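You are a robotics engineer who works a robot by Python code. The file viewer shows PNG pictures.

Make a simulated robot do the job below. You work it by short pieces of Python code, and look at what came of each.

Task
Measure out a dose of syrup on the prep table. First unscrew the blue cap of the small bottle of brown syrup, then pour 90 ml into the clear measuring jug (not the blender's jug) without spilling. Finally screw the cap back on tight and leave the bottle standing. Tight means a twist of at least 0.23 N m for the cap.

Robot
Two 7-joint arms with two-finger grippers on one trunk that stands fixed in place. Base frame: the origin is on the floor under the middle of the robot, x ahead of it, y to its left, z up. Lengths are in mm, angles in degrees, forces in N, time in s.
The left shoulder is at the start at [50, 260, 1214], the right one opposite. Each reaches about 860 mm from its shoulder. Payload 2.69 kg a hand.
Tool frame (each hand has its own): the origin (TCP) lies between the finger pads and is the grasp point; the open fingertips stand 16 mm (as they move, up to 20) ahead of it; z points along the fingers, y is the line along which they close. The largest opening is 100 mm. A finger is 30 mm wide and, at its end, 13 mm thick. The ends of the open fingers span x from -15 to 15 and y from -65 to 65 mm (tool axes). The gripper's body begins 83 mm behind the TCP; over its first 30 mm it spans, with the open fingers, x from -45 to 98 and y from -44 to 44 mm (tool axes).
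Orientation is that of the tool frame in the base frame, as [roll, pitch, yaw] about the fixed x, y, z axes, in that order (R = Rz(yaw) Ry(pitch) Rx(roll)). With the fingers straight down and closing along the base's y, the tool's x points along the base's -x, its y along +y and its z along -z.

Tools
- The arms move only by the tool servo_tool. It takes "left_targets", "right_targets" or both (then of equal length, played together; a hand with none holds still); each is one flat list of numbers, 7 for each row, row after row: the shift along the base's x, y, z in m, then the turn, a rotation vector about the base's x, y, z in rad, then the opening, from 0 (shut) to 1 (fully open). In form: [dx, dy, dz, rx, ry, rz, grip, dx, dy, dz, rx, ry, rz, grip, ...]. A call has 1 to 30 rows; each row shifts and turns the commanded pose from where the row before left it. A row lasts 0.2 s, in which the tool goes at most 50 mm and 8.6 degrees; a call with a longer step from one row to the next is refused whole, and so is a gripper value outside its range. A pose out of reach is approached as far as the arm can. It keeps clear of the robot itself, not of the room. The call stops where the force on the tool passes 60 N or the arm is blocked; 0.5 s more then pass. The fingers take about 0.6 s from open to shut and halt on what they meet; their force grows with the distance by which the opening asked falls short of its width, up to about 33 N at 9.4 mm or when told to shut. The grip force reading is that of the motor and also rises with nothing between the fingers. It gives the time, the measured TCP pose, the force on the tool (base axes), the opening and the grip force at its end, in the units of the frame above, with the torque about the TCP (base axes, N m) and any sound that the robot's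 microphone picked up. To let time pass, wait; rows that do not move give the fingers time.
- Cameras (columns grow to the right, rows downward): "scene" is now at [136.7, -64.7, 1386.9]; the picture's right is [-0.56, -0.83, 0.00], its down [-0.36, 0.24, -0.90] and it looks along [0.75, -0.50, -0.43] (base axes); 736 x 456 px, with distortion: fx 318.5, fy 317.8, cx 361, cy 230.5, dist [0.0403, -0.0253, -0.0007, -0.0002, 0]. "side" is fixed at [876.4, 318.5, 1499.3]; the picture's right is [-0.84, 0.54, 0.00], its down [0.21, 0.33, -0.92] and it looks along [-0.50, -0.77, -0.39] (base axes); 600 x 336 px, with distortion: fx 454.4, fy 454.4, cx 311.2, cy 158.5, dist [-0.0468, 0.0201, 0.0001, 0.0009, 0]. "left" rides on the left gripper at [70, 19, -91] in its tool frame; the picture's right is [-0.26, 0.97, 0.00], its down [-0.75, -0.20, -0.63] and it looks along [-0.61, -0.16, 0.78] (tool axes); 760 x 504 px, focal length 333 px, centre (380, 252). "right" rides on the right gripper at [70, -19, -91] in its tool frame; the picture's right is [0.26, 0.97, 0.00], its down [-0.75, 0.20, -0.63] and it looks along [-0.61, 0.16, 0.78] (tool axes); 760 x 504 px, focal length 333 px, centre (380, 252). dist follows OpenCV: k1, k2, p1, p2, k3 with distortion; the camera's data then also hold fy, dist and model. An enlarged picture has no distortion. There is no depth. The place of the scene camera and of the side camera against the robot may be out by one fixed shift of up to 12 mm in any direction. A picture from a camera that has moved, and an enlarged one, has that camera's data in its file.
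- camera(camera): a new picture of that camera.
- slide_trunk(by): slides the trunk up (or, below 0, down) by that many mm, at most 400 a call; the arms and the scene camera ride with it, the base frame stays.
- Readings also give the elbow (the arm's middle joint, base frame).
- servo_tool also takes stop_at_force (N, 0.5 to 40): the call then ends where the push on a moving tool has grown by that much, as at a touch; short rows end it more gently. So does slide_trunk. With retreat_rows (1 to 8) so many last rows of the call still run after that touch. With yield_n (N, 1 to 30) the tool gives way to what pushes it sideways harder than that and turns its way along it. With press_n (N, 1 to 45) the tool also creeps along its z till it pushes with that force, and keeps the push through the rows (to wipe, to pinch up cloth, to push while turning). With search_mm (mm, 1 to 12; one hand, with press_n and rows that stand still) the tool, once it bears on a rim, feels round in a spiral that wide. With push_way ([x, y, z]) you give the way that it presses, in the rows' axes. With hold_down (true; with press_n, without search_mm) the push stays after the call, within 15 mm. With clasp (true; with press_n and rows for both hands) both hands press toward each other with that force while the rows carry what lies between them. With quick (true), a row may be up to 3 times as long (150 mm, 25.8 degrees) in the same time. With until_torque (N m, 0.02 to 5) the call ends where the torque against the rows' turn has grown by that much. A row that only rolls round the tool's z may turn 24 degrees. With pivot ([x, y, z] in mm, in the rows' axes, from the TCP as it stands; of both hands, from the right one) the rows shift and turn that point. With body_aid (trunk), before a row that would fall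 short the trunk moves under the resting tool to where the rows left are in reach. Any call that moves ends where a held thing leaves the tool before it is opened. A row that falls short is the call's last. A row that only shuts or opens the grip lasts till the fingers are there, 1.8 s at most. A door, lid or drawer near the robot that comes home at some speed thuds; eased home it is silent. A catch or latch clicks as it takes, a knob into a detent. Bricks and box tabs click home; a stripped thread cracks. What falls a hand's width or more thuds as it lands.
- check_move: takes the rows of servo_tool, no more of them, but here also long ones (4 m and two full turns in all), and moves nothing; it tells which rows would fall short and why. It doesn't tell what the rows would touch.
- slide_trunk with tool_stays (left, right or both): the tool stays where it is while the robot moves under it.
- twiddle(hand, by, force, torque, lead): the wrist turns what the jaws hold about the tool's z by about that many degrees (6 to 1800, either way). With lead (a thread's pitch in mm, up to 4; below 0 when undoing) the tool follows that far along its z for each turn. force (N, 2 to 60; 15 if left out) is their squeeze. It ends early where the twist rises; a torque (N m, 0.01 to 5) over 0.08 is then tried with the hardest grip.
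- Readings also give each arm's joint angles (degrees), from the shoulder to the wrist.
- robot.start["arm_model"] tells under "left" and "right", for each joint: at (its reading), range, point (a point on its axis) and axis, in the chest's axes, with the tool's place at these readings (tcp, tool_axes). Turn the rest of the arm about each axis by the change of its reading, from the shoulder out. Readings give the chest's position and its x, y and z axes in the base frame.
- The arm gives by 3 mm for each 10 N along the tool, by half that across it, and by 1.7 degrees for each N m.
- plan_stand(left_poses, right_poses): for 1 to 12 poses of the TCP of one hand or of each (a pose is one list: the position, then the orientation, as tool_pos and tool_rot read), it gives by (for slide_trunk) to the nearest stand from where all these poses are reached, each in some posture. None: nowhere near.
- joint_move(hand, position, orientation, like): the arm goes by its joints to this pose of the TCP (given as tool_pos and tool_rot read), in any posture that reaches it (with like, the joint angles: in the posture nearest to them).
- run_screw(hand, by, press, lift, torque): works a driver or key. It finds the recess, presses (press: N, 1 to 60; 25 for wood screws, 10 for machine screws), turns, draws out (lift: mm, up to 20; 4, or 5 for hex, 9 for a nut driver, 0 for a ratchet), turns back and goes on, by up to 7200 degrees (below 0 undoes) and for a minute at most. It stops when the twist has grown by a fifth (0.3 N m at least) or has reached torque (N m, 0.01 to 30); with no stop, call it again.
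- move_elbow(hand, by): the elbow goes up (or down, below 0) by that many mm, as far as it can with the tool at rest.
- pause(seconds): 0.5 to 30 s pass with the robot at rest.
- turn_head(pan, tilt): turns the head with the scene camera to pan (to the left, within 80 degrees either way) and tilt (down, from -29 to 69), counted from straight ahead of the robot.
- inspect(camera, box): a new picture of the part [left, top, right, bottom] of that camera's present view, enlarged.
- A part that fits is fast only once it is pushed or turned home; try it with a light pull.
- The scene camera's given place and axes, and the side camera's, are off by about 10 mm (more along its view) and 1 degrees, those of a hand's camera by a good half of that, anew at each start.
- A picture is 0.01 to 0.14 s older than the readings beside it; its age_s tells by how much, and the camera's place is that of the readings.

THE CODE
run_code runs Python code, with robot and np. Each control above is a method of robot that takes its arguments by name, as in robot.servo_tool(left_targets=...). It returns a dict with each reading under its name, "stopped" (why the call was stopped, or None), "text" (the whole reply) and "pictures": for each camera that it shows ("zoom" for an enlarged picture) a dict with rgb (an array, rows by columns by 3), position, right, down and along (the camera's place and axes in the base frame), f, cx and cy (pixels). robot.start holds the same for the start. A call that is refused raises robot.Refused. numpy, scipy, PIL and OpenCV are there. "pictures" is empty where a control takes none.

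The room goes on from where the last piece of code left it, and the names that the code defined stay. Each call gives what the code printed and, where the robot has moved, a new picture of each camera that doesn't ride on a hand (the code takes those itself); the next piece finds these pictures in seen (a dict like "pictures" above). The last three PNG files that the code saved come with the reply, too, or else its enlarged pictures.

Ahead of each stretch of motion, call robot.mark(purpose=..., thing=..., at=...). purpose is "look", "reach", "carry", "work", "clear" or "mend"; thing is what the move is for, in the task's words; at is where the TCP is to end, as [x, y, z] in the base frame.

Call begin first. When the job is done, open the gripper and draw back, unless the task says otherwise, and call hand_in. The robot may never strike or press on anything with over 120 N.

Request:
begin()

```text
The code runs in /workdir/runs/start0.
time_s: 0.0
left_tool_pos: [304.4, -48.4, 1384.6]
left_tool_rot: [-179.9, -0.1, -179.9]
left_force: [0.2, 0.7, 0.2]
left_torque: [-0.04, -0.01, -0.01]
left_finger_gap: 100.3
left_grip_force: 0.0
left_joint angles: [132.7, -0.9, -71.0, 72.2, -50.5, 115.2, -90.2]
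left_elbow: [288.2, 235.3, 1443.8]
right_tool_pos: [220.0, -308.2, 1380.1]
right_tool_rot: [-179.9, 0.0, 180.0]
right_force: [0.2, 0.4, 0.4]
right_torque: [0.02, -0.01, 0.04]
right_finger_gap: 99.8
right_grip_force: 0.0
right_joint angles: [15.3, 132.0, 37.7, 109.2, -26.3, 113.5, -136.6]
right_elbow: [3.7, -495.6, 1438.2]
trunk travel left (down, up): [-272.0, 51.0]
chest position: [0.5, -0.2, 1214.2]
chest axes: [[1.0, 0.0004, 0.0], [-0.0004, 1.0, 0.0], [0.0, 0.0, 1.0]]
head pan, tilt: [-33.8, 25.5]
at 0 s; pictures: scene, side
```

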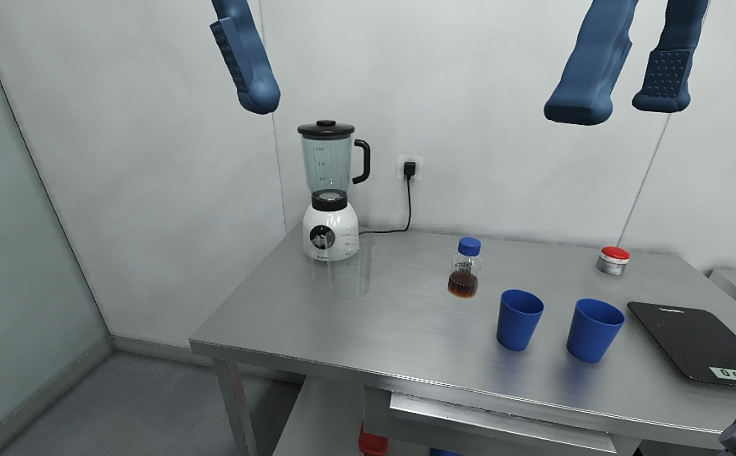

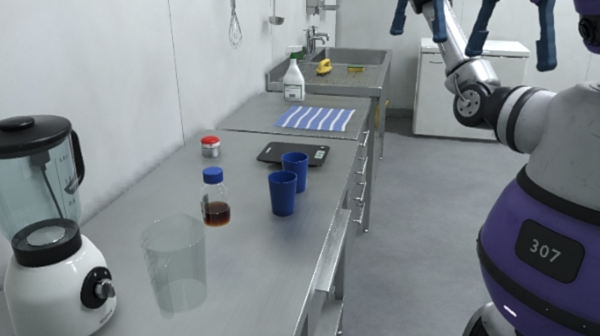

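```python
import json
s=robot.start
print(s.keys())
print(s['arm_model'])
for k,p in s['pictures'].items():
    print(k,{a:b for a,b in p.items() if a!='rgb'})
from PIL import Image
def save(p,name):
    Image.fromarray(p['rgb']).save(name)
z1=robot.inspect(camera='scene',box=[420,225,510,305]); 
print(z1['text'])
z2=robot.inspect(camera='scene',box=[290,205,390,310]); 
z3=robot.inspect(camera='side',box=[120,150,260,330]); 
print({a:b for a,b in z1['pictures']['zoom'].items() if a!='rgb'}, z1['pictures']['zoom']['rgb'].shape)
```

```text
dict_keys(['stopped', 'text', 'time_s', 'left_tool_pos', 'left_tool_rot', 'left_force', 'left_torque', 'left_finger_gap', 'left_grip_force', 'left_joint angles', 'left_elbow', 'right_tool_pos', 'right_tool_rot', 'right_force', 'right_torque', 'right_finger_gap', 'right_grip_force', 'right_joint angles', 'right_elbow', 'trunk travel left (down, up)', 'chest position', 'chest axes', 'head pan, tilt', 'pictures', 'arm_model'])
{'left': {'at': [132.71, -0.91, -70.98, 72.17, -50.5, 115.16, -90.19], 'range': [[-66.0, 170.0], [-23.0, 147.0], [-147.0, 147.0], [2.0, 144.0], [-164.0, 164.0], [-115.0, 115.0], [-172.0, 172.0]], 'point': [[50.0, 191.4, 0.0], [50.0, 260.0, 0.0], [122.7, 258.4, 67.1], [287.8, 235.9, 228.4], [303.6, 148.7, 283.5], [304.5, -48.2, 376.2], [304.5, -48.2, 321.2]], 'axis': [[0.0, -1.0, 0.0], [-0.6783, 0.0, 0.7348], [-0.7347, 0.0159, -0.6782], [0.6374, -0.3258, -0.6982], [-0.0041, 0.9047, -0.4259], [1.0, 0.0044, -0.0001], [0.0001, 0.0009, 1.0]], 'slides': [False, False, False, False, False, False, False], 'tcp': [304.5, -48.4, 171.2], 'tool_axes': [[-1.0, -0.0011, 0.0001], [-0.0011, 1.0, -0.0009], [-0.0001, -0.0009, -1.0]]}, 'right': {'at': [15.28, 132.0, 37.68, 109.17, -26.31, 113.47, -136.59], 'range': [[-66.0, 170.0], [-23.0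, 147.0], [-147.0, 147.0], [2.0, 144.0], [-164.0, 164.0], [-115.0, 115.0], [-172.0, 172.0]], 'point': [[50.0, -191.4, 0.0], [50.0, -260.0, 0.0], [32.5, -333.6, 63.9], [4.7, -497.1, 225.9], [73.8, -443.9, 283.2], [218.7, -306.7, 370.0], [218.7, -306.7, 315.0]], 'axis': [[0.0, -1.0, 0.0], [-0.9647, 0.0, -0.2635], [-0.1763, -0.7431, 0.6455], [-0.7446, 0.5296, 0.4063], [0.666, 0.6303, 0.3989], [-0.6873, 0.7263, -0.0001], [0.0006, 0.0004, -1.0]], 'slides': [False, False, False, False, False, False, False], 'tcp': [218.8, -306.6, 165.0], 'tool_axes': [[-1.0, -0.0001, -0.0006], [-0.0001, 1.0, 0.0004], [0.0006, 0.0004, -1.0]]}}
scene {'position': array([ 136.7,  -64.7, 1386.9]), 'right': array([-0.5562, -0.831 ,  0.    ]), 'down': array([-0.3582,  0.2398, -0.9023]), 'along': array([ 0.7499, -0.5019, -0.431 ]), 'f': 318.5, 'cx': 361.0, 'cy': 230.5, 'fy': 317.8, 'dist': array([ 0.0403, -0.0253, -0.0007, -0.0002,  0.    ]), 'model': 'radial', 'age_s': 0.034}
right {'position': array([ 149.2, -323.6, 1471.3]), 'right': array([-0.2586,  0.9659,  0.0011]), 'down': array([0.7502, 0.2001, 0.6303]), 'along': array([ 0.6086,  0.1638, -0.7764]), 'f': 333.3, 'cx': 380.0, 'cy': 252.0, 'age_s': 0.047}
left {'position': array([ 235.4,  -28. , 1476.3]), 'right': array([ 0.2577,  0.9663, -0.0026]), 'down': array([ 0.7512, -0.1986,  0.6294]), 'along': array([ 0.6077, -0.1641, -0.7771]), 'f': 333.3, 'cx': 380.0, 'cy': 252.0, 'age_s': 0.022}
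side {'position': array([ 876.4,  318.5, 1499.3]), 'right': array([-0.8419,  0.5397,  0.    ]), 'down': array([ 0.2116,  0.3301, -0.9199]), 'along': array([-0.4965, -0.7745, -0.3921]), 'f': 454.4, 'cx': 311.2, 'cy': 158.5, 'fy': 454.4, 'dist': array([-0.0468,  0.0201,  0.0001,  0.0009,  0.    ]), 'model': 'radial', 'age_s': 0.064}
5.68 times; it has an f, cx and cy of its own
{'position': array([ 136.7,  -64.7, 1386.9]), 'right': array([-0.5562, -0.831 ,  0.    ]), 'down': array([-0.3582,  0.2398, -0.9023]), 'along': array([ 0.7499, -0.5019, -0.431 ]), 'f': 1810.1, 'cx': -219.6, 'cy': 31.2, 'age_s': 0.034} (454, 736, 3)
at 0 s; pictures: 002_zoom.png, 003_zoom.png, 004_zoom.png
```

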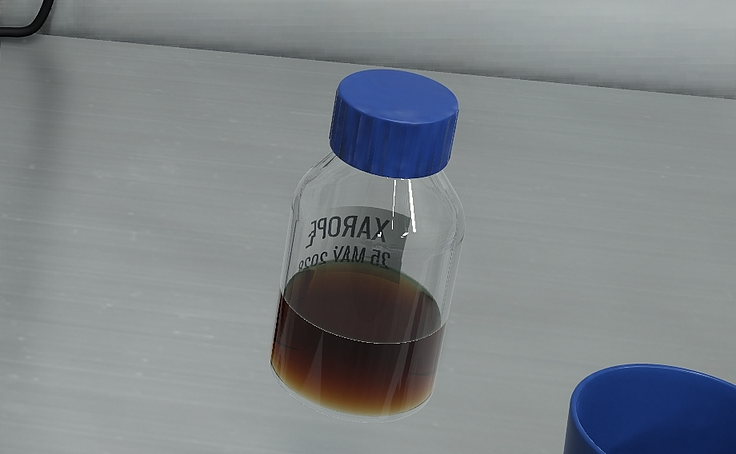

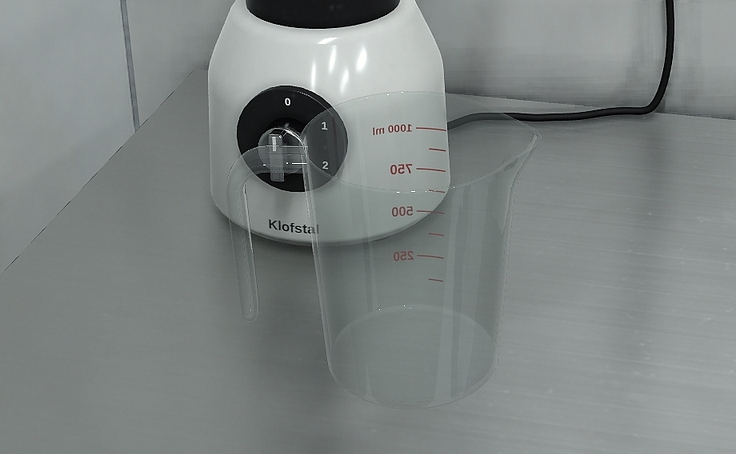

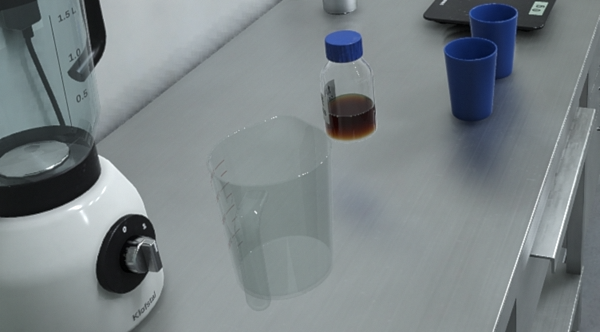

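```python
import cv2
from scipy.spatial.transform import Rotation as Rot
from scipy.optimize import least_squares
def ray(p,u,v):
    if 'dist' in p and p['dist'] is not None:
        K=np.array([[p['f'],0,p['cx']],[0,p.get('fy',p['f']),p['cy']],[0,0,1]])
        x,y=cv2.undistortPoints(np.array([[[u,v]]],float),K,np.array(p['dist'],float))[0,0]
    else:
        x=(u-p['cx'])/p['f']; y=(v-p['cy'])/p.get('fy',p['f'])
    d=np.array(p['right'])*x+np.array(p['down'])*y+np.array(p['along'])
    return np.array(p['position'],float), d/np.linalg.norm(d)
def proj(p,P):
    P=np.atleast_2d(P)-np.array(p['position'])
    x=P@np.array(p['right']);y=P@np.array(p['down']);z=P@np.array(p['along'])
    x=x/z;y=y/z
    if 'dist' in p and p['dist'] is not None:
        k1,k2,p1,p2,k3=p['dist']; r2=x*x+y*y
        s_=1+k1*r2+k2*r2*r2+k3*r2**3
        x,y=x*s_+2*p1*x*y+p2*(r2+2*x*x), y*s_+p1*(r2+2*y*y)+2*p2*x*y
    return np.stack([p['f']*x+p['cx'],p.get('fy',p['f'])*y+p['cy']],1)
def tri(*obs):
    A=np.zeros((3,3));b=np.zeros(3);rs=[]
    for p,u,v in obs:
        o,d=ray(p,u,v);M=np.eye(3)-np.outer(d,d);A+=M;b+=M@o;rs.append((o,M))
    X=np.linalg.solve(A,b)
    return X,[round(float(np.linalg.norm(M@(X-o))),1) for o,M in rs]
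def onz(p,u,v,z):
    o,d=ray(p,u,v);return o+d*(z-o[2])/d[2]
np.set_printoptions(precision=2,suppress=True,linewidth=150)
P0=s['pictures']
Zb_sc=z1['pictures']['zoom'];Zj_sc=z2['pictures']['zoom'];Z_sd=z3['pictures']['zoom']
save(P0['left'],'l.png');save(P0['right'],'r.png')
print(tri((Zb_sc,397,95),(Z_sd,343,38)))
print(tri((Zb_sc,352,375),(Z_sd,352,127)))
print(tri((Zj_sc,414,358),(Z_sd,286,266)))
```

```text
(array([ 542.35, -640.06, 1045.27]), [1.1, 1.1])
(array([ 540.93, -639.49,  908.65]), [2.7, 2.7])
(array([ 707.32, -415.18,  905.67]), [0.1, 0.1])
at 0 s; pictures: l.png, r.png
```

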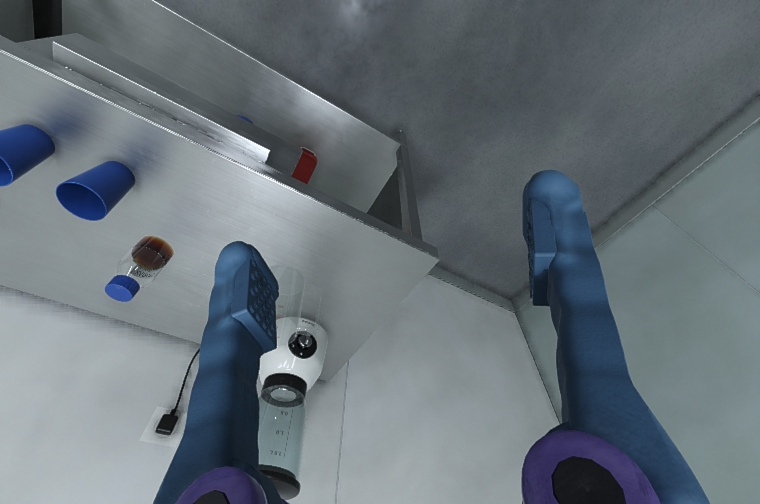

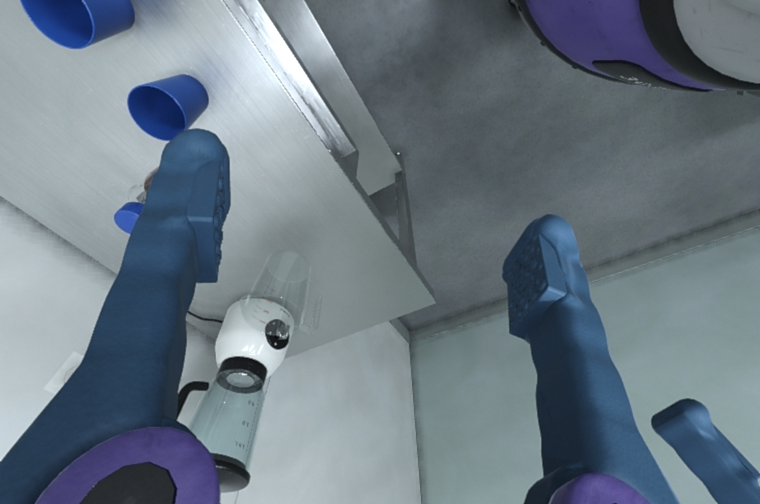

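```python
def zoom(cam,box,name=None):
    p=robot.inspect(camera=cam,box=[int(b) for b in box])['pictures']['zoom']
    if name: save(p,name)
    return p
Zb_sd=zoom('side',[175,160,255,232],'a.png')
Zb_l=zoom('left',[85,225,195,310],'b.png')
Zj_r=zoom('right',[220,240,350,345],'c.png')
sc=P0['scene'];sd=P0['side'];L=P0['left'];R_=P0['right']
print('corner',tri((sc,189,339),(L,438,260),(R_,436,303)))
print('cup1 top',tri((sc,521,301),(sd,283,176),(L,81,201),(R_,156,113)))
print('cup2 top',tri((sc,600,311),(sd,295,157)))
print('blender top',tri((sc,326,122),(sd,17,121)))
print('knob',tri((sc,319,240),(sd,107,288),(L,304,340),(R_,282,333)))
print('red jar',tri((sc,615,252),(sd,210,139)))
for uv in [(189,339),(400,376),(736,430),(300,223),(690,256)]:
    print(onz(sc,*uv,900))
```

```text
corner (array([701.45, -39.14, 934.42]), [12.1, 13.3, 10.8])
cup1 top (array([ 373.93, -585.02, 1002.41]), [4.2, 10.6, 10.0, 12.1])
cup2 top (array([ 283.53, -687.9 , 1003.25]), [3.1, 3.1])
blender top (array([ 904.4 , -470.33, 1284.6 ]), [0.3, 0.3])
knob (array([ 832.19, -385.14,  990.69]), [10.1, 8.1, 8.1, 10.3])
red jar (array([  391.16, -1068.84,   957.52]), [3.7, 3.7])
[749.37 -49.77 900.  ]
[ 437.24 -350.53  900.  ]
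[  68.26 -713.52  900.  ]
[1164.16 -478.98  900.  ]
[  286.3 -1351.5   900. ]
at 0 s; pictures: a.png, b.png, c.png
```

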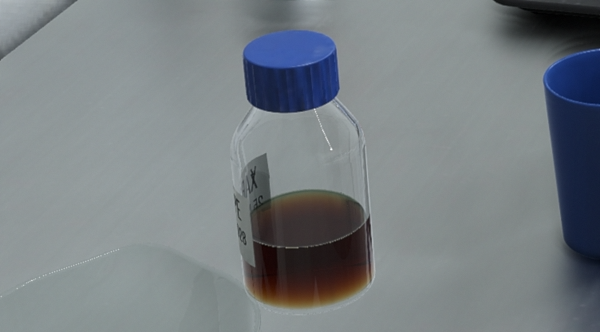

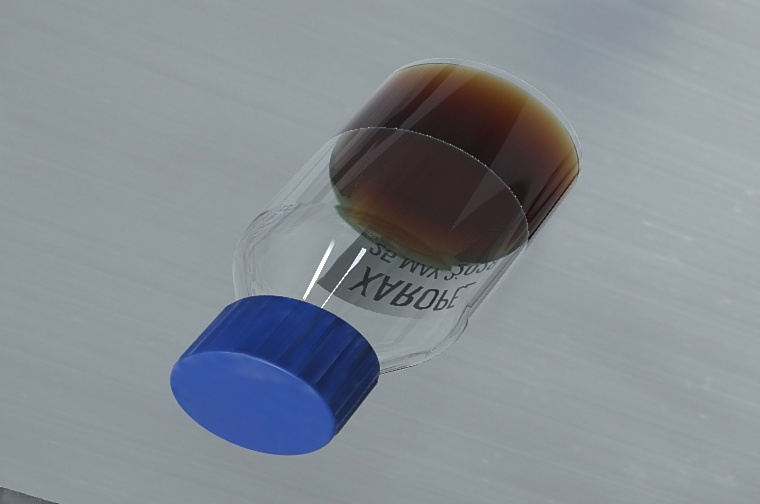

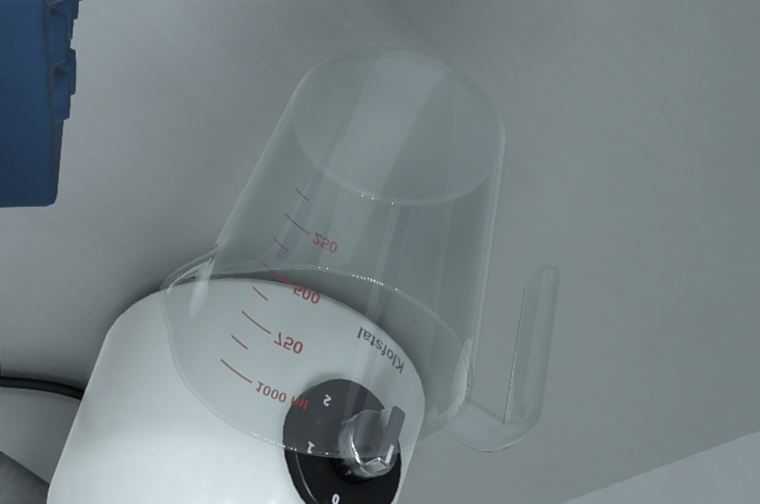

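```python
AM=s['arm_model']
def fk(hand,q,chest=np.array([0.5,-0.2,1214.2])):
    m=AM[hand];R=np.eye(3);t=np.zeros(3);pts=[]
    for i in range(7):
        p=np.array(m['point'][i]);a=np.array(m['axis'][i]);a=a/np.linalg.norm(a)
        pts.append(R@p+t+chest)
        Ri=Rot.from_rotvec(a*np.radians(q[i]-m['at'][i])).as_matrix()
        t=t+R@(p-Ri@p);R=R@Ri
    return R@np.array(m['tcp'])+t+chest, R@np.array(m['tool_axes']).T, np.array(pts)
def RM(rpy): return Rot.from_euler('xyz',rpy,degrees=True).as_matrix()
def RPY(R): return Rot.from_matrix(R).as_euler('xyz',degrees=True)
def Rside(yaw,pitch):
    y,p=np.radians([yaw,pitch])
    z=np.array([np.cos(y)*np.cos(p),np.sin(y)*np.cos(p),-np.sin(p)])
    x=np.array([np.cos(y)*np.sin(p),np.sin(y)*np.sin(p),np.cos(p)])
    return np.stack([x,np.cross(z,x),z],1)
def ik(hand,P,R,q0,w=0.02,elbow=None,we=0.0):
    rg=np.array(AM[hand]['range'])
    def f(q):
        p,r,pts=fk(hand,q)
        e=[p-P,200*Rot.from_matrix(r@R.T).as_rotvec(),w*(q-q0)]
        if elbow is not None: e.append(we*(pts[3]-elbow))
        return np.concatenate(e)
    q0=np.array(q0,float)
    r=least_squares(f,np.clip(q0,rg[:,0]+.1,rg[:,1]-.1),bounds=(rg[:,0],rg[:,1]))
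    return r.x,np.linalg.norm(r.fun[:6])
print(fk('right',np.zeros(7)))
rng=np.random.default_rng(0)
Rg=Rside(-68,8);Pg=np.array([542,-640,962.])
rg=np.array(AM['right']['range'])
out=[]
for i in range(40):
    q,e=ik('right',Pg,Rg,rng.uniform(rg[:,0],rg[:,1]),w=0.002)
    if e<1: out.append(np.r_[q,fk('right',q)[2][3]])
out=np.array(out);print(out[np.argsort(out[:,-1])].round(0))
_=zoom('side',[380,0,600,150],'a.png')
_=zoom('scene',[520,0,736,140],'b.png')
```

```text
(array([  50.44, -260.16,  359.18]), array([[-1.,  0., -0.],
       [ 0.,  1.,  0.],
       [ 0.,  0., -1.]]), array([[  50.5 , -191.6 , 1214.2 ],
       [  50.5 , -260.2 , 1214.2 ],
       [  50.45, -260.19, 1115.17],
       [  70.44, -260.13,  884.2 ],
       [  50.42, -260.14,  781.79],
       [  50.41, -260.19,  564.18],
       [  50.44, -260.2 ,  509.18]]))
[[  22.    6.   27.   84.  114.   46.   58.  191. -303.  918.]
 [  28.   -3.   39.   84.  -73.  -36. -128.  219. -257.  930.]
 [  37.  -11.   54.   84.  -82.  -24. -134.  256. -211.  960.]
 [  20.   45.  -20.   84.  -34.  -78.  -93.  148. -489.  997.]
 [  58.  -19.   85.   84.   20.    2.  100.  321. -171. 1047.]
 [  58.  -19.   85.   84. -164.   -2.  -76.  322. -171. 1047.]
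 [  59.  -19.   87.   84.  164.   -2.  -45.  325. -171. 1052.]
 [  60.  -19.   87.   84.  150.   -2.  -32.  326. -171. 1055.]
 [  60.  -19.   88.   84.  -34.    2.  151.  326. -171. 1056.]
 [  60.  -19.   88.   84.  139.   -3.  -21.  327. -170. 1057.]
 [  37.   60.  -54.   84.  164.   85.  104.  169. -537. 1077.]
 [  37.   60.  -54.   84.  164.   85.  104.  169. -537. 1077.]
 [  37.   60.  -54.   84.  164.   85.  104.  169. -537. 1077.]
 [  65.  -19.   95.   84.  -75.    6. -172.  338. -171. 1078.]
 [  39.   60.  -57.   84.  -15.  -86.  -75.  171. -538. 1083.]
 [  68.  -19.   99.   84.  -83.    9. -168.  345. -173. 1092.]
 [  48.   62.  -71.   84.  -10.  -87.  -70.  181. -544. 1105.]
 [  54.   63.  -78.   84.   -7.  -87.  -68.  187. -546. 1118.]
 [  56.   63.  -82.   84.   -6.  -87.  -66.  190. -546. 1123.]
 [  59.   63.  -86.   84.   -4.  -88.  -65.  193. -546. 1130.]
 [  89.   -9.  131.   84. -105.   33. -172.  379. -223. 1198.]
 [  89.   -9.  131.   84. -105.   33. -172.  379. -223. 1198.]
 [  94.   56. -139.   84. -164.   86.  135.  248. -526. 1214.]
 [  94.   56. -139.   84. -164.   86.  135.  248. -526. 1214.]
 [  94.   56. -139.   84. -164.   86.  135.  248. -526. 1214.]
 [  94.   56. -139.   84. -164.   86.  135.  248. -526. 1214.]
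 [  98.    1.  147.   84.   66.  -46.    1.  379. -278. 1246.]
 [  98.    1.  147.   84.   66.  -46.    1.  379. -278. 1246.]
 [  98.    1.  147.   84.   66.  -46.    1.  379. -278. 1246.]
 [  98.    1.  147.   84.   66.  -46.    1.  379. -278. 1246.]
 [  98.    1.  147.   84.   66.  -46.    1.  379. -278. 1246.]]
at 0 s; pictures: a.png, b.png
```

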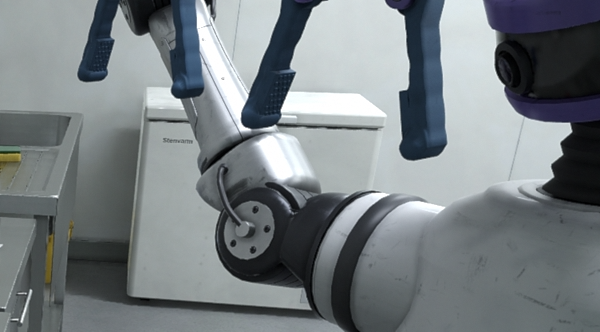

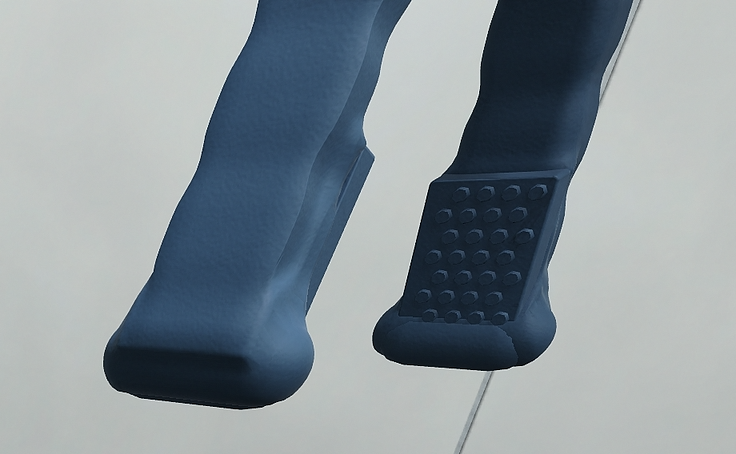

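```python
Z0={}
Z0['r_cup1']=zoom('right',[105,60,231,144]);Z0['r_cup2']=zoom('right',[10,0,136,84]);Z0['r_corner']=zoom('right',[360,260,486,344])
Z0['r_blend']=zoom('right',[190,300,316,384]);Z0['r_drawer']=zoom('right',[290,120,416,204]);Z0['r_padL']=zoom('right',[140,120,290,290]);Z0['r_padR']=zoom('right',[470,205,620,345])
Z0['l_cup1']=zoom('left',[35,150,161,234]);Z0['l_corner']=zoom('left',[360,215,486,299]);Z0['l_blend']=zoom('left',[240,300,366,384]);Z0['l_drawer']=zoom('left',[210,115,336,199])
Z0['l_padL']=zoom('left',[180,235,320,360]);Z0['l_padR']=zoom('left',[480,165,630,315])
Z0['sc_cup1']=zoom('scene',[460,280,582,356]);Z0['sc_cup2']=zoom('scene',[540,290,662,366]);Z0['sc_corner']=zoom('scene',[150,305,272,381]);Z0['sc_drawer']=zoom('scene',[340,370,462,446])
Z0['sc_blend']=zoom('scene',[275,200,397,276]);Z0['sc_jug']=zoom('scene',[280,224,402,300])
Z0['sd_cups']=zoom('side',[240,140,340,196]);Z0['sd_blend']=zoom('side',[50,260,150,316]);Z0['sd_drawer']=zoom('side',[270,260,370,316])
Z0['sd_jugtop']=zoom('side',[125,208,225,264]);Z0['sd_jugbot']=zoom('side',[130,264,230,320])
Z0['sd_rf']=zoom('side',[380,0,480,56]);Z0['sd_lf']=zoom('side',[460,20,570,80])
q0=np.array(s['right_joint angles'])
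Rg=Rside(-66,8);Ppre=np.array([542,-640,965.])-Rg[:,2]*120+np.array([0,0,25])
for el in [(180,-340,930),(170,-400,950),(160,-450,990)]:
    q1,e=ik('right',Ppre,Rg,np.array([20,20,5,84,-55,-58,-110.]),w=0.002,elbow=np.array(el),we=0.01)
    print(q1.round(0),e,fk('right',q1)[2][[3,5]].round(0))
for t in np.linspace(0,1,11):
    p,r,pts=fk('right',q0+(q1-q0)*t);print(p.round(0),r[:,2],r[:,0],pts[3].round(0),pts[5].round(0))
Rnow=RM(s['right_tool_rot']);rv=Rot.from_matrix(Rg@Rnow.T).as_rotvec();print(np.degrees(rv))
c=robot.check_move(right_targets=[*((Ppre-np.array(s['right_tool_pos']))/1000),*rv,1]);print(c)
```

```text
[   9.   14.    5.  109.  -56.  -73. -123.] 0.00924519252506025 [[ 120. -339.  901.]
 [ 411. -346. 1035.]]
[   9.   28.   -6.  109.  -48.  -85. -114.] 0.008387821944295663 [[ 116. -413.  929.]
 [ 411. -346. 1035.]]
[  13.   41.  -18.  109.  -38.  -94. -103.] 0.006147880482641442 [[ 124. -474.  973.]
 [ 411. -346. 1035.]]
[ 219. -307. 1379.] [ 0. -0. -1.] [-1. -0. -0.] [   5. -497. 1440.] [ 219. -307. 1584.]
[ 289. -292. 1371.] [ 0.2   0.38 -0.9 ] [-0.98  0.14 -0.16] [  18. -531. 1400.] [ 247. -370. 1556.]
[ 358. -290. 1382.] [ 0.4   0.65 -0.64] [-0.91  0.36 -0.2 ] [  32. -558. 1356.] [ 276. -424. 1515.]
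[ 423. -311. 1400.] [ 0.58  0.76 -0.3 ] [-0.81  0.58 -0.12] [  46. -577. 1307.] [ 304. -466. 1462.]
[ 481. -356. 1408.] [0.73 0.68 0.04] [-0.68  0.73  0.08] [  60. -588. 1256.] [ 331. -495. 1400.]
[ 528. -416. 1394.] [0.84 0.45 0.3 ] [-0.53  0.78  0.33] [  73. -590. 1204.] [ 355. -508. 1333.]
[ 560. -480. 1352.] [0.89 0.12 0.43] [-0.38  0.72  0.58] [  86. -583. 1152.] [ 377. -505. 1263.]
[ 573. -533. 1282.] [ 0.88 -0.23  0.42] [-0.23  0.56  0.79] [  98. -567. 1101.] [ 393. -486. 1196.]
[ 566. -563. 1193.] [ 0.79 -0.55  0.29] [-0.11  0.34  0.93] [ 108. -544. 1054.] [ 405. -452. 1133.]
[ 539. -563. 1096.] [ 0.62 -0.78  0.09] [-0.01  0.1   0.99] [ 117. -512. 1011.] [ 411. -404. 1079.]
[ 494. -531. 1007.] [ 0.4  -0.9  -0.14] [ 0.06 -0.13  0.99] [ 124. -474.  973.] [ 411. -346. 1035.]
[-79.27  51.59  91.21]
{'stopped': None, 'text': 'right hand would fall short: row 1 (row 1: joint 6, 7 at its end (1 is at the shoulder); short by 305.0 mm and 78.0 degrees; another posture of the arm reaches the last pose; with body_aid the robot looks for a place from which the rows are in reach)', 'right hand would fall short': 'row 1 (row 1: joint 6, 7 at its end (1 is at the shoulder); short by 305.0 mm and 78.0 degrees; another posture of the arm reaches the last pose; with body_aid the robot looks for a place from which the rows are in reach)', 'pictures': {}}
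at 0 s; pictures: scene, side, 033_zoom.png, 034_zoom.png, 035_zoom.png
```

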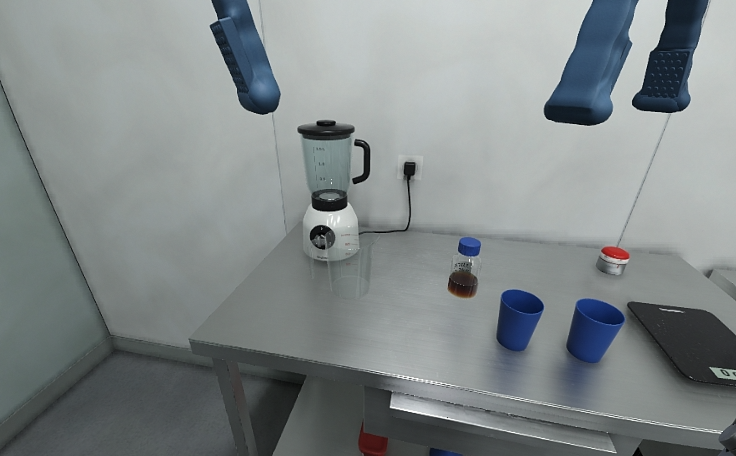

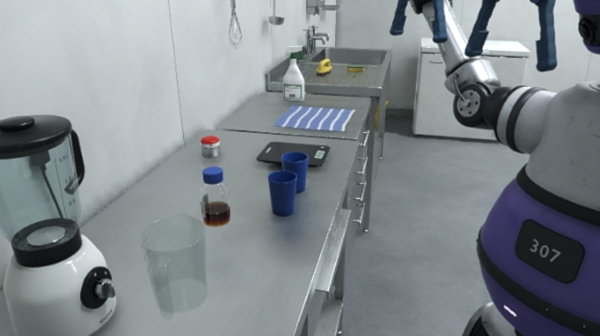

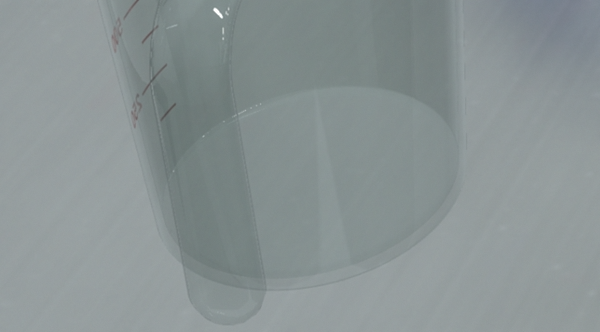

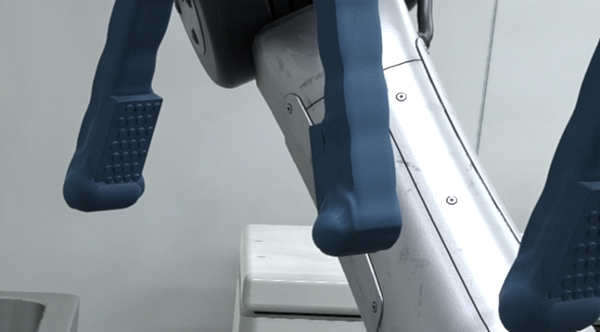

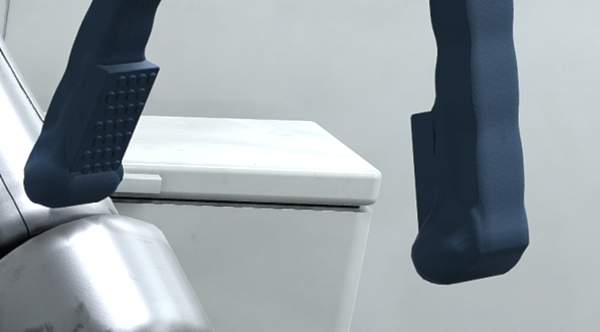

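```python
def roll(R,deg): return R@Rot.from_euler('z',deg,degrees=True).as_matrix()
qa=np.array([20,20,5,84,-55,-58,-110.])
tests={'via':(np.array([497,-535,1100.]),Rside(-66,8)),'grasp':(np.array([542,-640,962.]),Rside(-66,8)),'lift':(np.array([520,-560,1020.]),Rside(-60,8)),
 'mid':(np.array([530,-330,1020.]),Rside(-30,8)),'station':(np.array([520,-70,1000.]),Rside(0,8)),'station2':(np.array([500,-100,980.]),Rside(-5,8)),
 'p45':(np.array([700,-300,1090.]),roll(Rside(-10,8),45)),'p88':(np.array([724,-322,1090.]),roll(Rside(-10,8),88)),'p88b':(np.array([739,-326,1090.]),roll(Rside(-20,8),88))}
for k,(P,R) in tests.items():
    for el in [(180,-300,900),(170,-420,950),(160,-520,1050)]:
        q1,e=ik('right',P,R,qa,w=0.002,elbow=np.array(el),we=0.01)
        print(k,q1.round(0),round(e,1),fk('right',q1)[2][3].round(0),fk('right',q1)[2][5].round(0))
def Rdown(yaw): return Rot.from_euler('z',yaw,degrees=True).as_matrix()@np.diag([-1.,1,-1])
ql=np.array(s['left_joint angles'])
for P in [(520,-70,1075),(520,-70,1150),(500,-100,1055)]:
  for yaw in (0,-45):
    q1,e=ik('left',np.array(P,float),Rdown(yaw),ql,w=0.002);print(P,yaw,q1.round(0),round(e,1),fk('left',q1)[2][3].round(0))
```

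```text
via [  20.    6.   12.  115.  -55.  -72. -143.] 0.0 [ 182. -300.  913.] [ 414. -350. 1129.]
via [  18.   29.   -3.  115.  -43.  -90. -128.] 0.0 [ 160. -420.  947.] [ 414. -350. 1129.]
via [  28.   55.  -28.  115.  -23. -105. -105.] 0.0 [ 158. -524. 1047.] [ 414. -350. 1129.]
grasp [  21.    6.   27.   85.  -63.  -44. -125.] 0.0 [ 186. -305.  916.] [ 459. -455.  991.]
grasp [  15.   29.    3.   85.  -47.  -64. -108.] 0.0 [ 145. -420.  940.] [ 459. -455.  991.]
grasp [ 27.  56. -38.  85. -23. -81. -83.] 0.0 [ 152. -527. 1047.] [ 459. -455.  991.]
lift [  14.    4.   19.  106.  -53.  -55. -137.] 0.0 [ 150. -290.  900.] [ 419. -384. 1049.]
lift [  10.   30.   -1.  106.  -42.  -75. -117.] 0.0 [ 121. -424.  936.] [ 419. -384. 1049.]
lift [ 22.  58. -33. 106. -22. -91. -92.] 0.0 [ 135. -534. 1049.] [ 419. -384. 1049.]
mid [   4.   12.  -13.  123.  -45.  -63. -133.] 0.0 [  91. -322.  892.] [ 354. -228. 1049.]
mid [  14.   35.  -32.  123.  -38.  -80. -113.] 0.0 [ 134. -440.  950.] [ 354. -228. 1049.]
mid [ 36.  50. -60. 123. -27. -92. -94.] 0.0 [ 189. -503. 1038.] [ 354. -229. 1049.]
station [  17.   13.  -51.  116.  -44.  -66. -122.] 0.0 [ 158. -320.  907.] [ 317.  -70. 1029.]
station [  29.   21.  -63.  116.  -39.  -76. -111.] 0.0 [ 211. -360.  943.] [ 317.  -70. 1029.]
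station [  43.   25.  -78.  116.  -33.  -84. -100.] 0.0 [ 263. -384.  993.] [ 317.  -70. 1029.]
station2 [  14.   17.  -53.  118.  -49.  -71. -116.] 0.0 [ 141. -343.  907.] [ 298.  -82. 1009.]
station2 [  27.   24.  -65.  118.  -44.  -81. -107.] 0.0 [ 196. -379.  942.] [ 298.  -82. 1009.]
station2 [ 40.  28. -80. 118. -37. -89. -96.] 0.0 [ 248. -398.  988.] [ 298.  -82. 1009.]
p45 [  31.    6.   -5.   97.  -13.  -48. -117.] 0.0 [ 234. -294.  941.] [ 500. -265. 1119.]
p45 [ 35.  25. -24.  97. -13. -52. -91.] 0.0 [ 241. -391.  978.] [ 500. -265. 1119.]
p45 [ 50.  41. -51.  97.  -9. -56. -66.] 0.0 [ 257. -465. 1058.] [ 500. -265. 1119.]
p88 [ 34.   6.  -2.  91. -10. -44. -77.] 0.0 [ 250. -296.  953.] [ 524. -287. 1119.]
p88 [ 38.  25. -22.  91. -10. -48. -51.] 0.0 [ 251. -390.  986.] [ 524. -287. 1119.]
p88 [ 52.  41. -50.  91.  -8. -51. -24.] 0.0 [ 262. -464. 1062.] [ 524. -287. 1119.]
p88b [ 38.   5.  -6.  85. -28. -47. -61.] 0.0 [ 268. -287.  966.] [ 548. -257. 1119.]
p88b [ 43.  21. -27.  85. -22. -55. -40.] 0.0 [ 274. -373.  999.] [ 548. -257. 1119.]
p88b [ 56.  35. -54.  85. -13. -61. -19.] 0.0 [ 288. -438. 1068.] [ 548. -257. 1119.]
(520, -70, 1075) 0 [ 102.   -5.  -96.   62.  -76.   89. -114.] 0.0 [ 371.  214. 1280.]
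(520, -70, 1075) -45 [ 101.   -4.  -95.   62.  -78.   90. -159.] 0.0 [ 373.  215. 1274.]
(520, -70, 1150) 0 [ 108.   -6.  -92.   57.  -73.   96. -117.] 0.0 [ 361.  205. 1315.]
(520, -70, 1150) -45 [ 107.   -6.  -90.   57.  -75.   97. -161.] 0.0 [ 363.  206. 1308.]
(500, -100, 1055) 0 [ 101.   -8.  -98.   62.  -76.   87. -111.] 0.0 [ 369.  192. 1272.]
(500, -100, 1055) -45 [ 100.   -8.  -96.   62.  -78.   88. -155.] 0.0 [ 370.  193. 1266.]
at 0 s; pictures: none, as the robot has not moved
```

```python
Rg=Rside(-66,8)
robot.mark(purpose='reach',thing='small bottle of brown syrup',at=[542,-640,962])
try:
    r=robot.joint_move(hand='right',position=[494,-531,1075],orientation=[float(a) for a in RPY(Rg)],like=[15,22,2,113,-48,-83,-128])
    print(r['text'])
    H1=robot.camera(camera='right')['pictures']['right'];save(H1,'a.png');st=r;st1=r
except robot.Refused as e: print('refused',e)
```

```text
time_s: 5.2
left_tool_pos: [304.5, -48.4, 1384.5]
left_tool_rot: [-179.9, -0.1, -179.9]
left_force: [0.0, 0.1, -0.2]
left_torque: [0.0, -0.01, -0.02]
left_finger_gap: 100.3
left_grip_force: 0.1
left_joint angles: [132.7, -0.9, -71.0, 72.3, -50.5, 115.1, -90.1]
left_elbow: [288.2, 235.3, 1443.8]
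right_tool_pos: [494.7, -531.3, 1075.7]
right_tool_rot: [-178.3, -81.9, -67.6]
right_force: [0.1, 0.3, -0.1]
right_torque: [-0.02, 0.01, 0.0]
right_finger_gap: 99.8
right_grip_force: 0.0
right_joint angles: [-54.6, 131.9, 21.0, 114.0, 31.6, -100.4, -40.6]
right_elbow: [246.5, -502.0, 1328.2]
trunk travel left (down, up): [-272.0, 51.0]
chest position: [0.6, -0.2, 1214.6]
chest axes: [[1.0, 0.0, -0.0001], [0.0, 1.0, 0.0], [0.0001, 0.0, 1.0]]
head pan, tilt: [-33.8, 25.5]
at 5 s; pictures: scene, side, a.png
```

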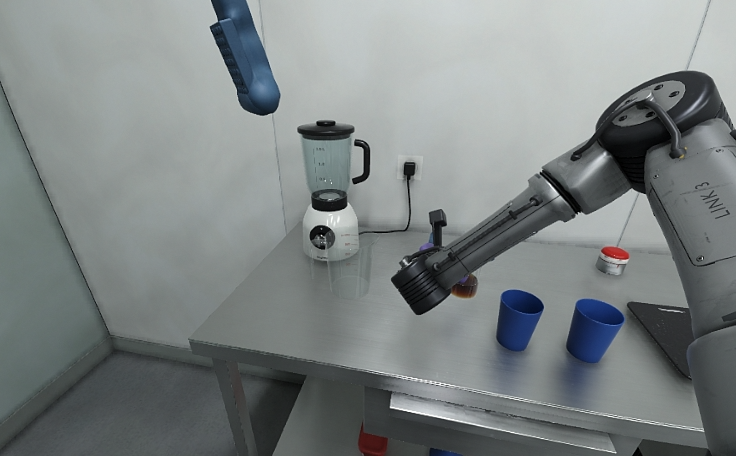

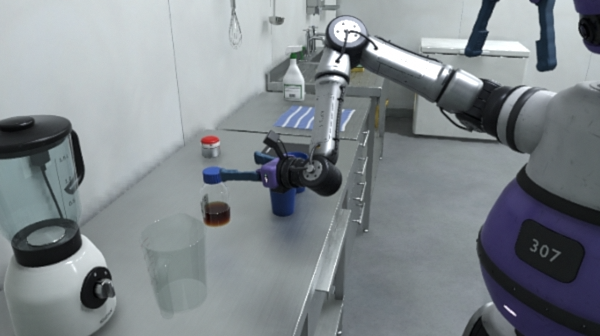

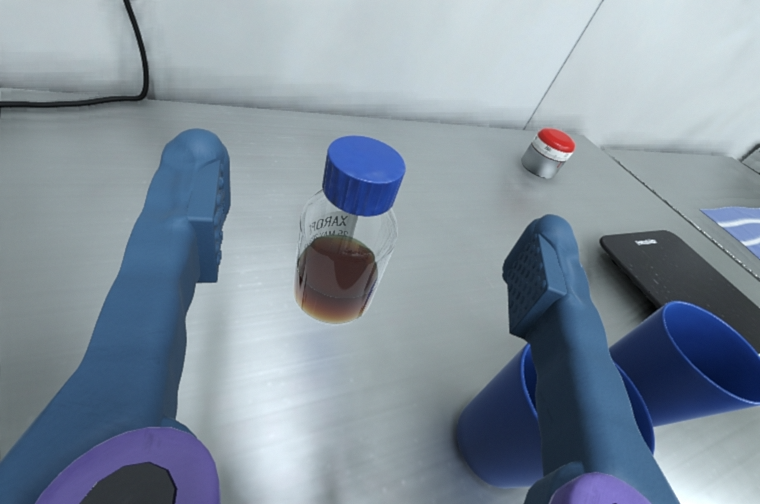

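```python
Z1={}
Z1['r_padL']=zoom('right',[140,120,290,290]);Z1['r_padR']=zoom('right',[470,205,620,345])
Z1['r_jar']=zoom('right',[490,110,616,194]);Z1['r_cup2']=zoom('right',[600,290,760,420])
Z1['r_cap']=zoom('right',[300,132,432,220],'a.png')
Z1['r_body']=zoom('right',[260,185,440,330],'b.png')
qa=np.array(st['right_joint angles'])
print(fk('right',qa)[0],fk('right',qa)[2][3])
tests={'grasp':(np.array([542,-640,962.]),Rside(-66,8)),'lift':(np.array([540,-560,1060.]),Rside(-50,8)),
 'mid':(np.array([540,-330,1060.]),Rside(0,8)),'station':(np.array([477,-124,1020.]),Rside(55,8)),'station2':(np.array([450,-160,1020.]),Rside(50,8)),
 'p45':(np.array([600,-450,1090.]),roll(Rside(-10,8),-45)),'p88':(np.array([669,-497,1090.]),roll(Rside(-25,8),-88)),'p88b':(np.array([707,-505,1090.]),roll(Rside(0,8),-88)),
 'pR':(np.array([707,-325,1090.]),roll(Rside(0,8),88)),'pR2':(np.array([662,-337,1090.]),roll(Rside(30,8),88))}
for k,(P,R) in tests.items():
    q1,e=ik('right',P,R,qa,w=0.002,elbow=np.array([250,-500,1330]),we=0.01)
    print(k,q1.round(0),round(e,1),fk('right',q1)[2][3].round(0),fk('right',q1)[2][5].round(0))
```

```text
[ 495.21 -531.11 1075.45] [ 245.26 -501.08 1329.72]
grasp [-66. 145.   0.  91.  36. -69. -22.] 21.9 [ 305. -450. 1306.] [ 448. -459. 1019.]
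lift [-51. 133.   9. 110.  17. -81. -37.] 0.0 [ 238. -501. 1341.] [ 410. -404. 1089.]
mid [-51. 132.  12. 128. -21. -69. -38.] 0.0 [ 238. -502. 1340.] [ 337. -330. 1089.]
station [-66. 138.  24. 121. -75. -46. -17.] 0.0 [ 286. -476. 1299.] [ 361. -290. 1049.]
station2 [-61. 134.  15. 128. -72. -51. -22.] 0.0 [ 265. -493. 1310.] [ 319. -315. 1049.]
p45 [-42. 132.   4. 113. -18. -55. -75.] 0.0 [ 214. -505. 1364.] [ 400. -415. 1119.]
p88 [ -57.  133.   21.   95.    2.  -55. -132.] 0.0 [ 254. -496. 1325.] [ 485. -411. 1119.]
p88b [-58. 134.  12.  80. -46. -34. -90.] 0.0 [ 256. -496. 1321.] [ 504. -505. 1119.]
pR [-66. 138.  37.  95. -11. -45.  42.] 0.0 [ 287. -474. 1302.] [ 504. -325. 1119.]
pR2 [-56. 133.  18.  92.  99.  36. -77.] 0.0 [ 250. -499. 1327.] [ 486. -439. 1119.]
at 5 s; pictures: a.png, b.png
```

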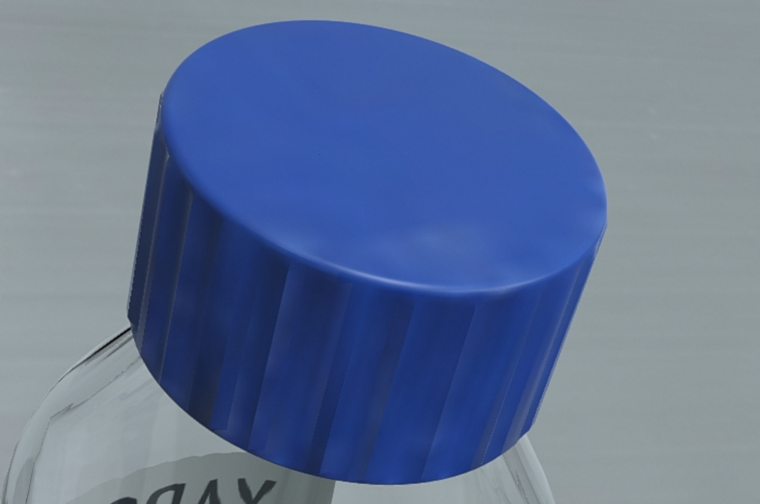

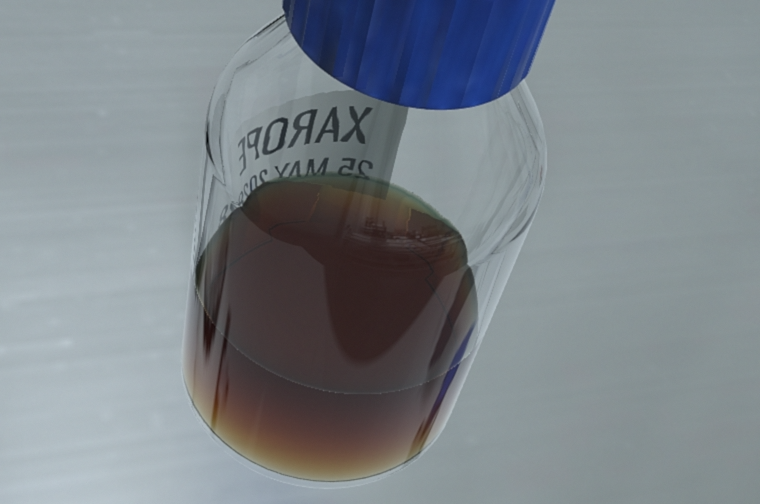

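```python
def enh(im,g=0.6):
    return (255*(im/255.)**g).astype(np.uint8)
def grid(im,step=100):
    im=im.copy();h,w=im.shape[:2]
    for x in range(0,w,step):
        for y in range(0,h,step):
            cv2.drawMarker(im,(x,y),(255,255,0),cv2.MARKER_CROSS,6,1)
    return im
Image.fromarray(np.hstack([grid(enh(Z1['r_padL']['rgb'])),grid(enh(Z1['r_padR']['rgb']))])).save('a.png')
Image.fromarray(np.hstack([grid(enh(Z0['l_padL']['rgb'])),grid(enh(Z0['l_padR']['rgb']))])).save('b.png')
```

```text
at 5 s; pictures: a.png, b.png
```

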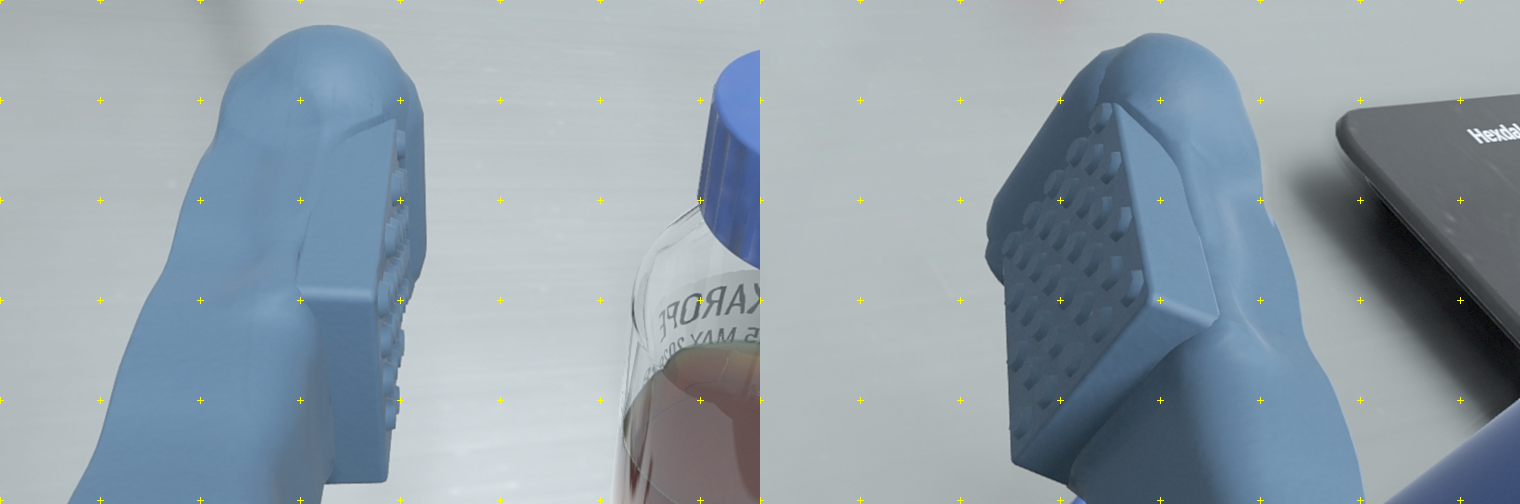

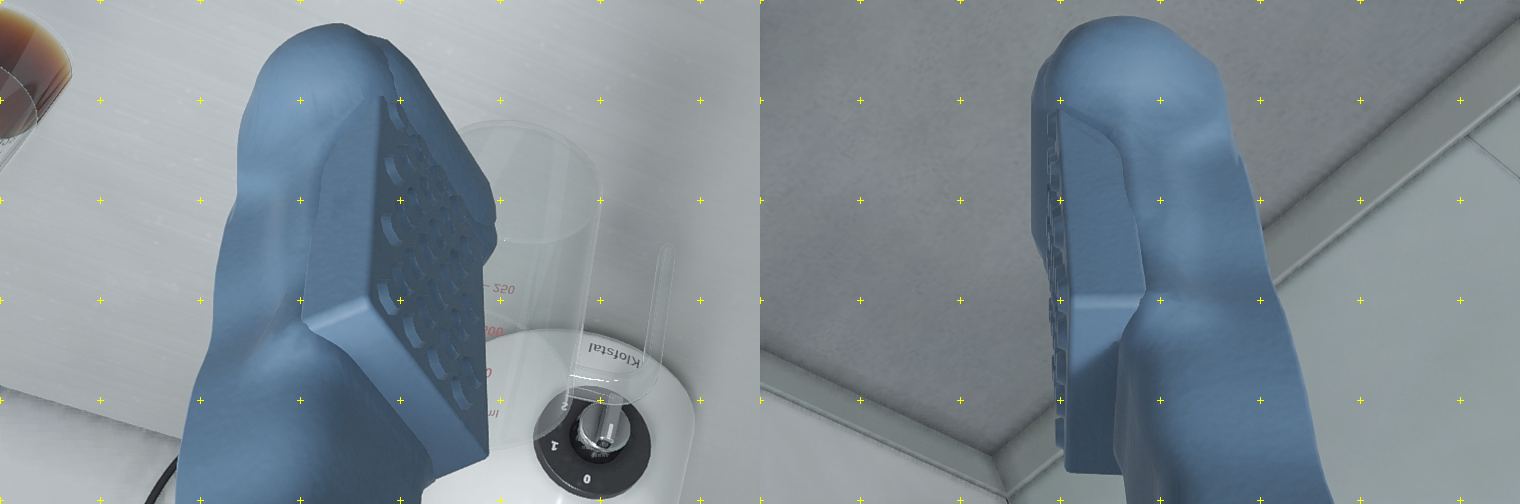

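```python
Z0['sc_rf']=_
def pad(im,w=760,h=504):
    o=np.zeros((h,w,3),np.uint8);o[:im.shape[0],:im.shape[1]]=im;return o
def mont(ims,name,cols=2,w=800,h=500):
    ims=[pad(i[:h,:w],w,h) for i in ims]
    while len(ims)%cols: ims.append(ims[0]*0)
    Image.fromarray(np.vstack([np.hstack(ims[i:i+cols]) for i in range(0,len(ims),cols)])).save(name)
mont([Z0[k]['rgb'] for k in ['sc_blend','sd_blend','l_blend','r_blend']],'a.png')
mont([Z0[k]['rgb'] for k in ['sc_corner','l_corner','r_corner']]+[Z1['r_jar']['rgb']],'b.png')
mont([Z0[k]['rgb'] for k in ['sc_drawer','sd_drawer','l_drawer','r_drawer']],'c.png')
print(Z0['sc_rf']['f'])
```

```text
991.4
at 5 s; pictures: a.png, b.png, c.png
```

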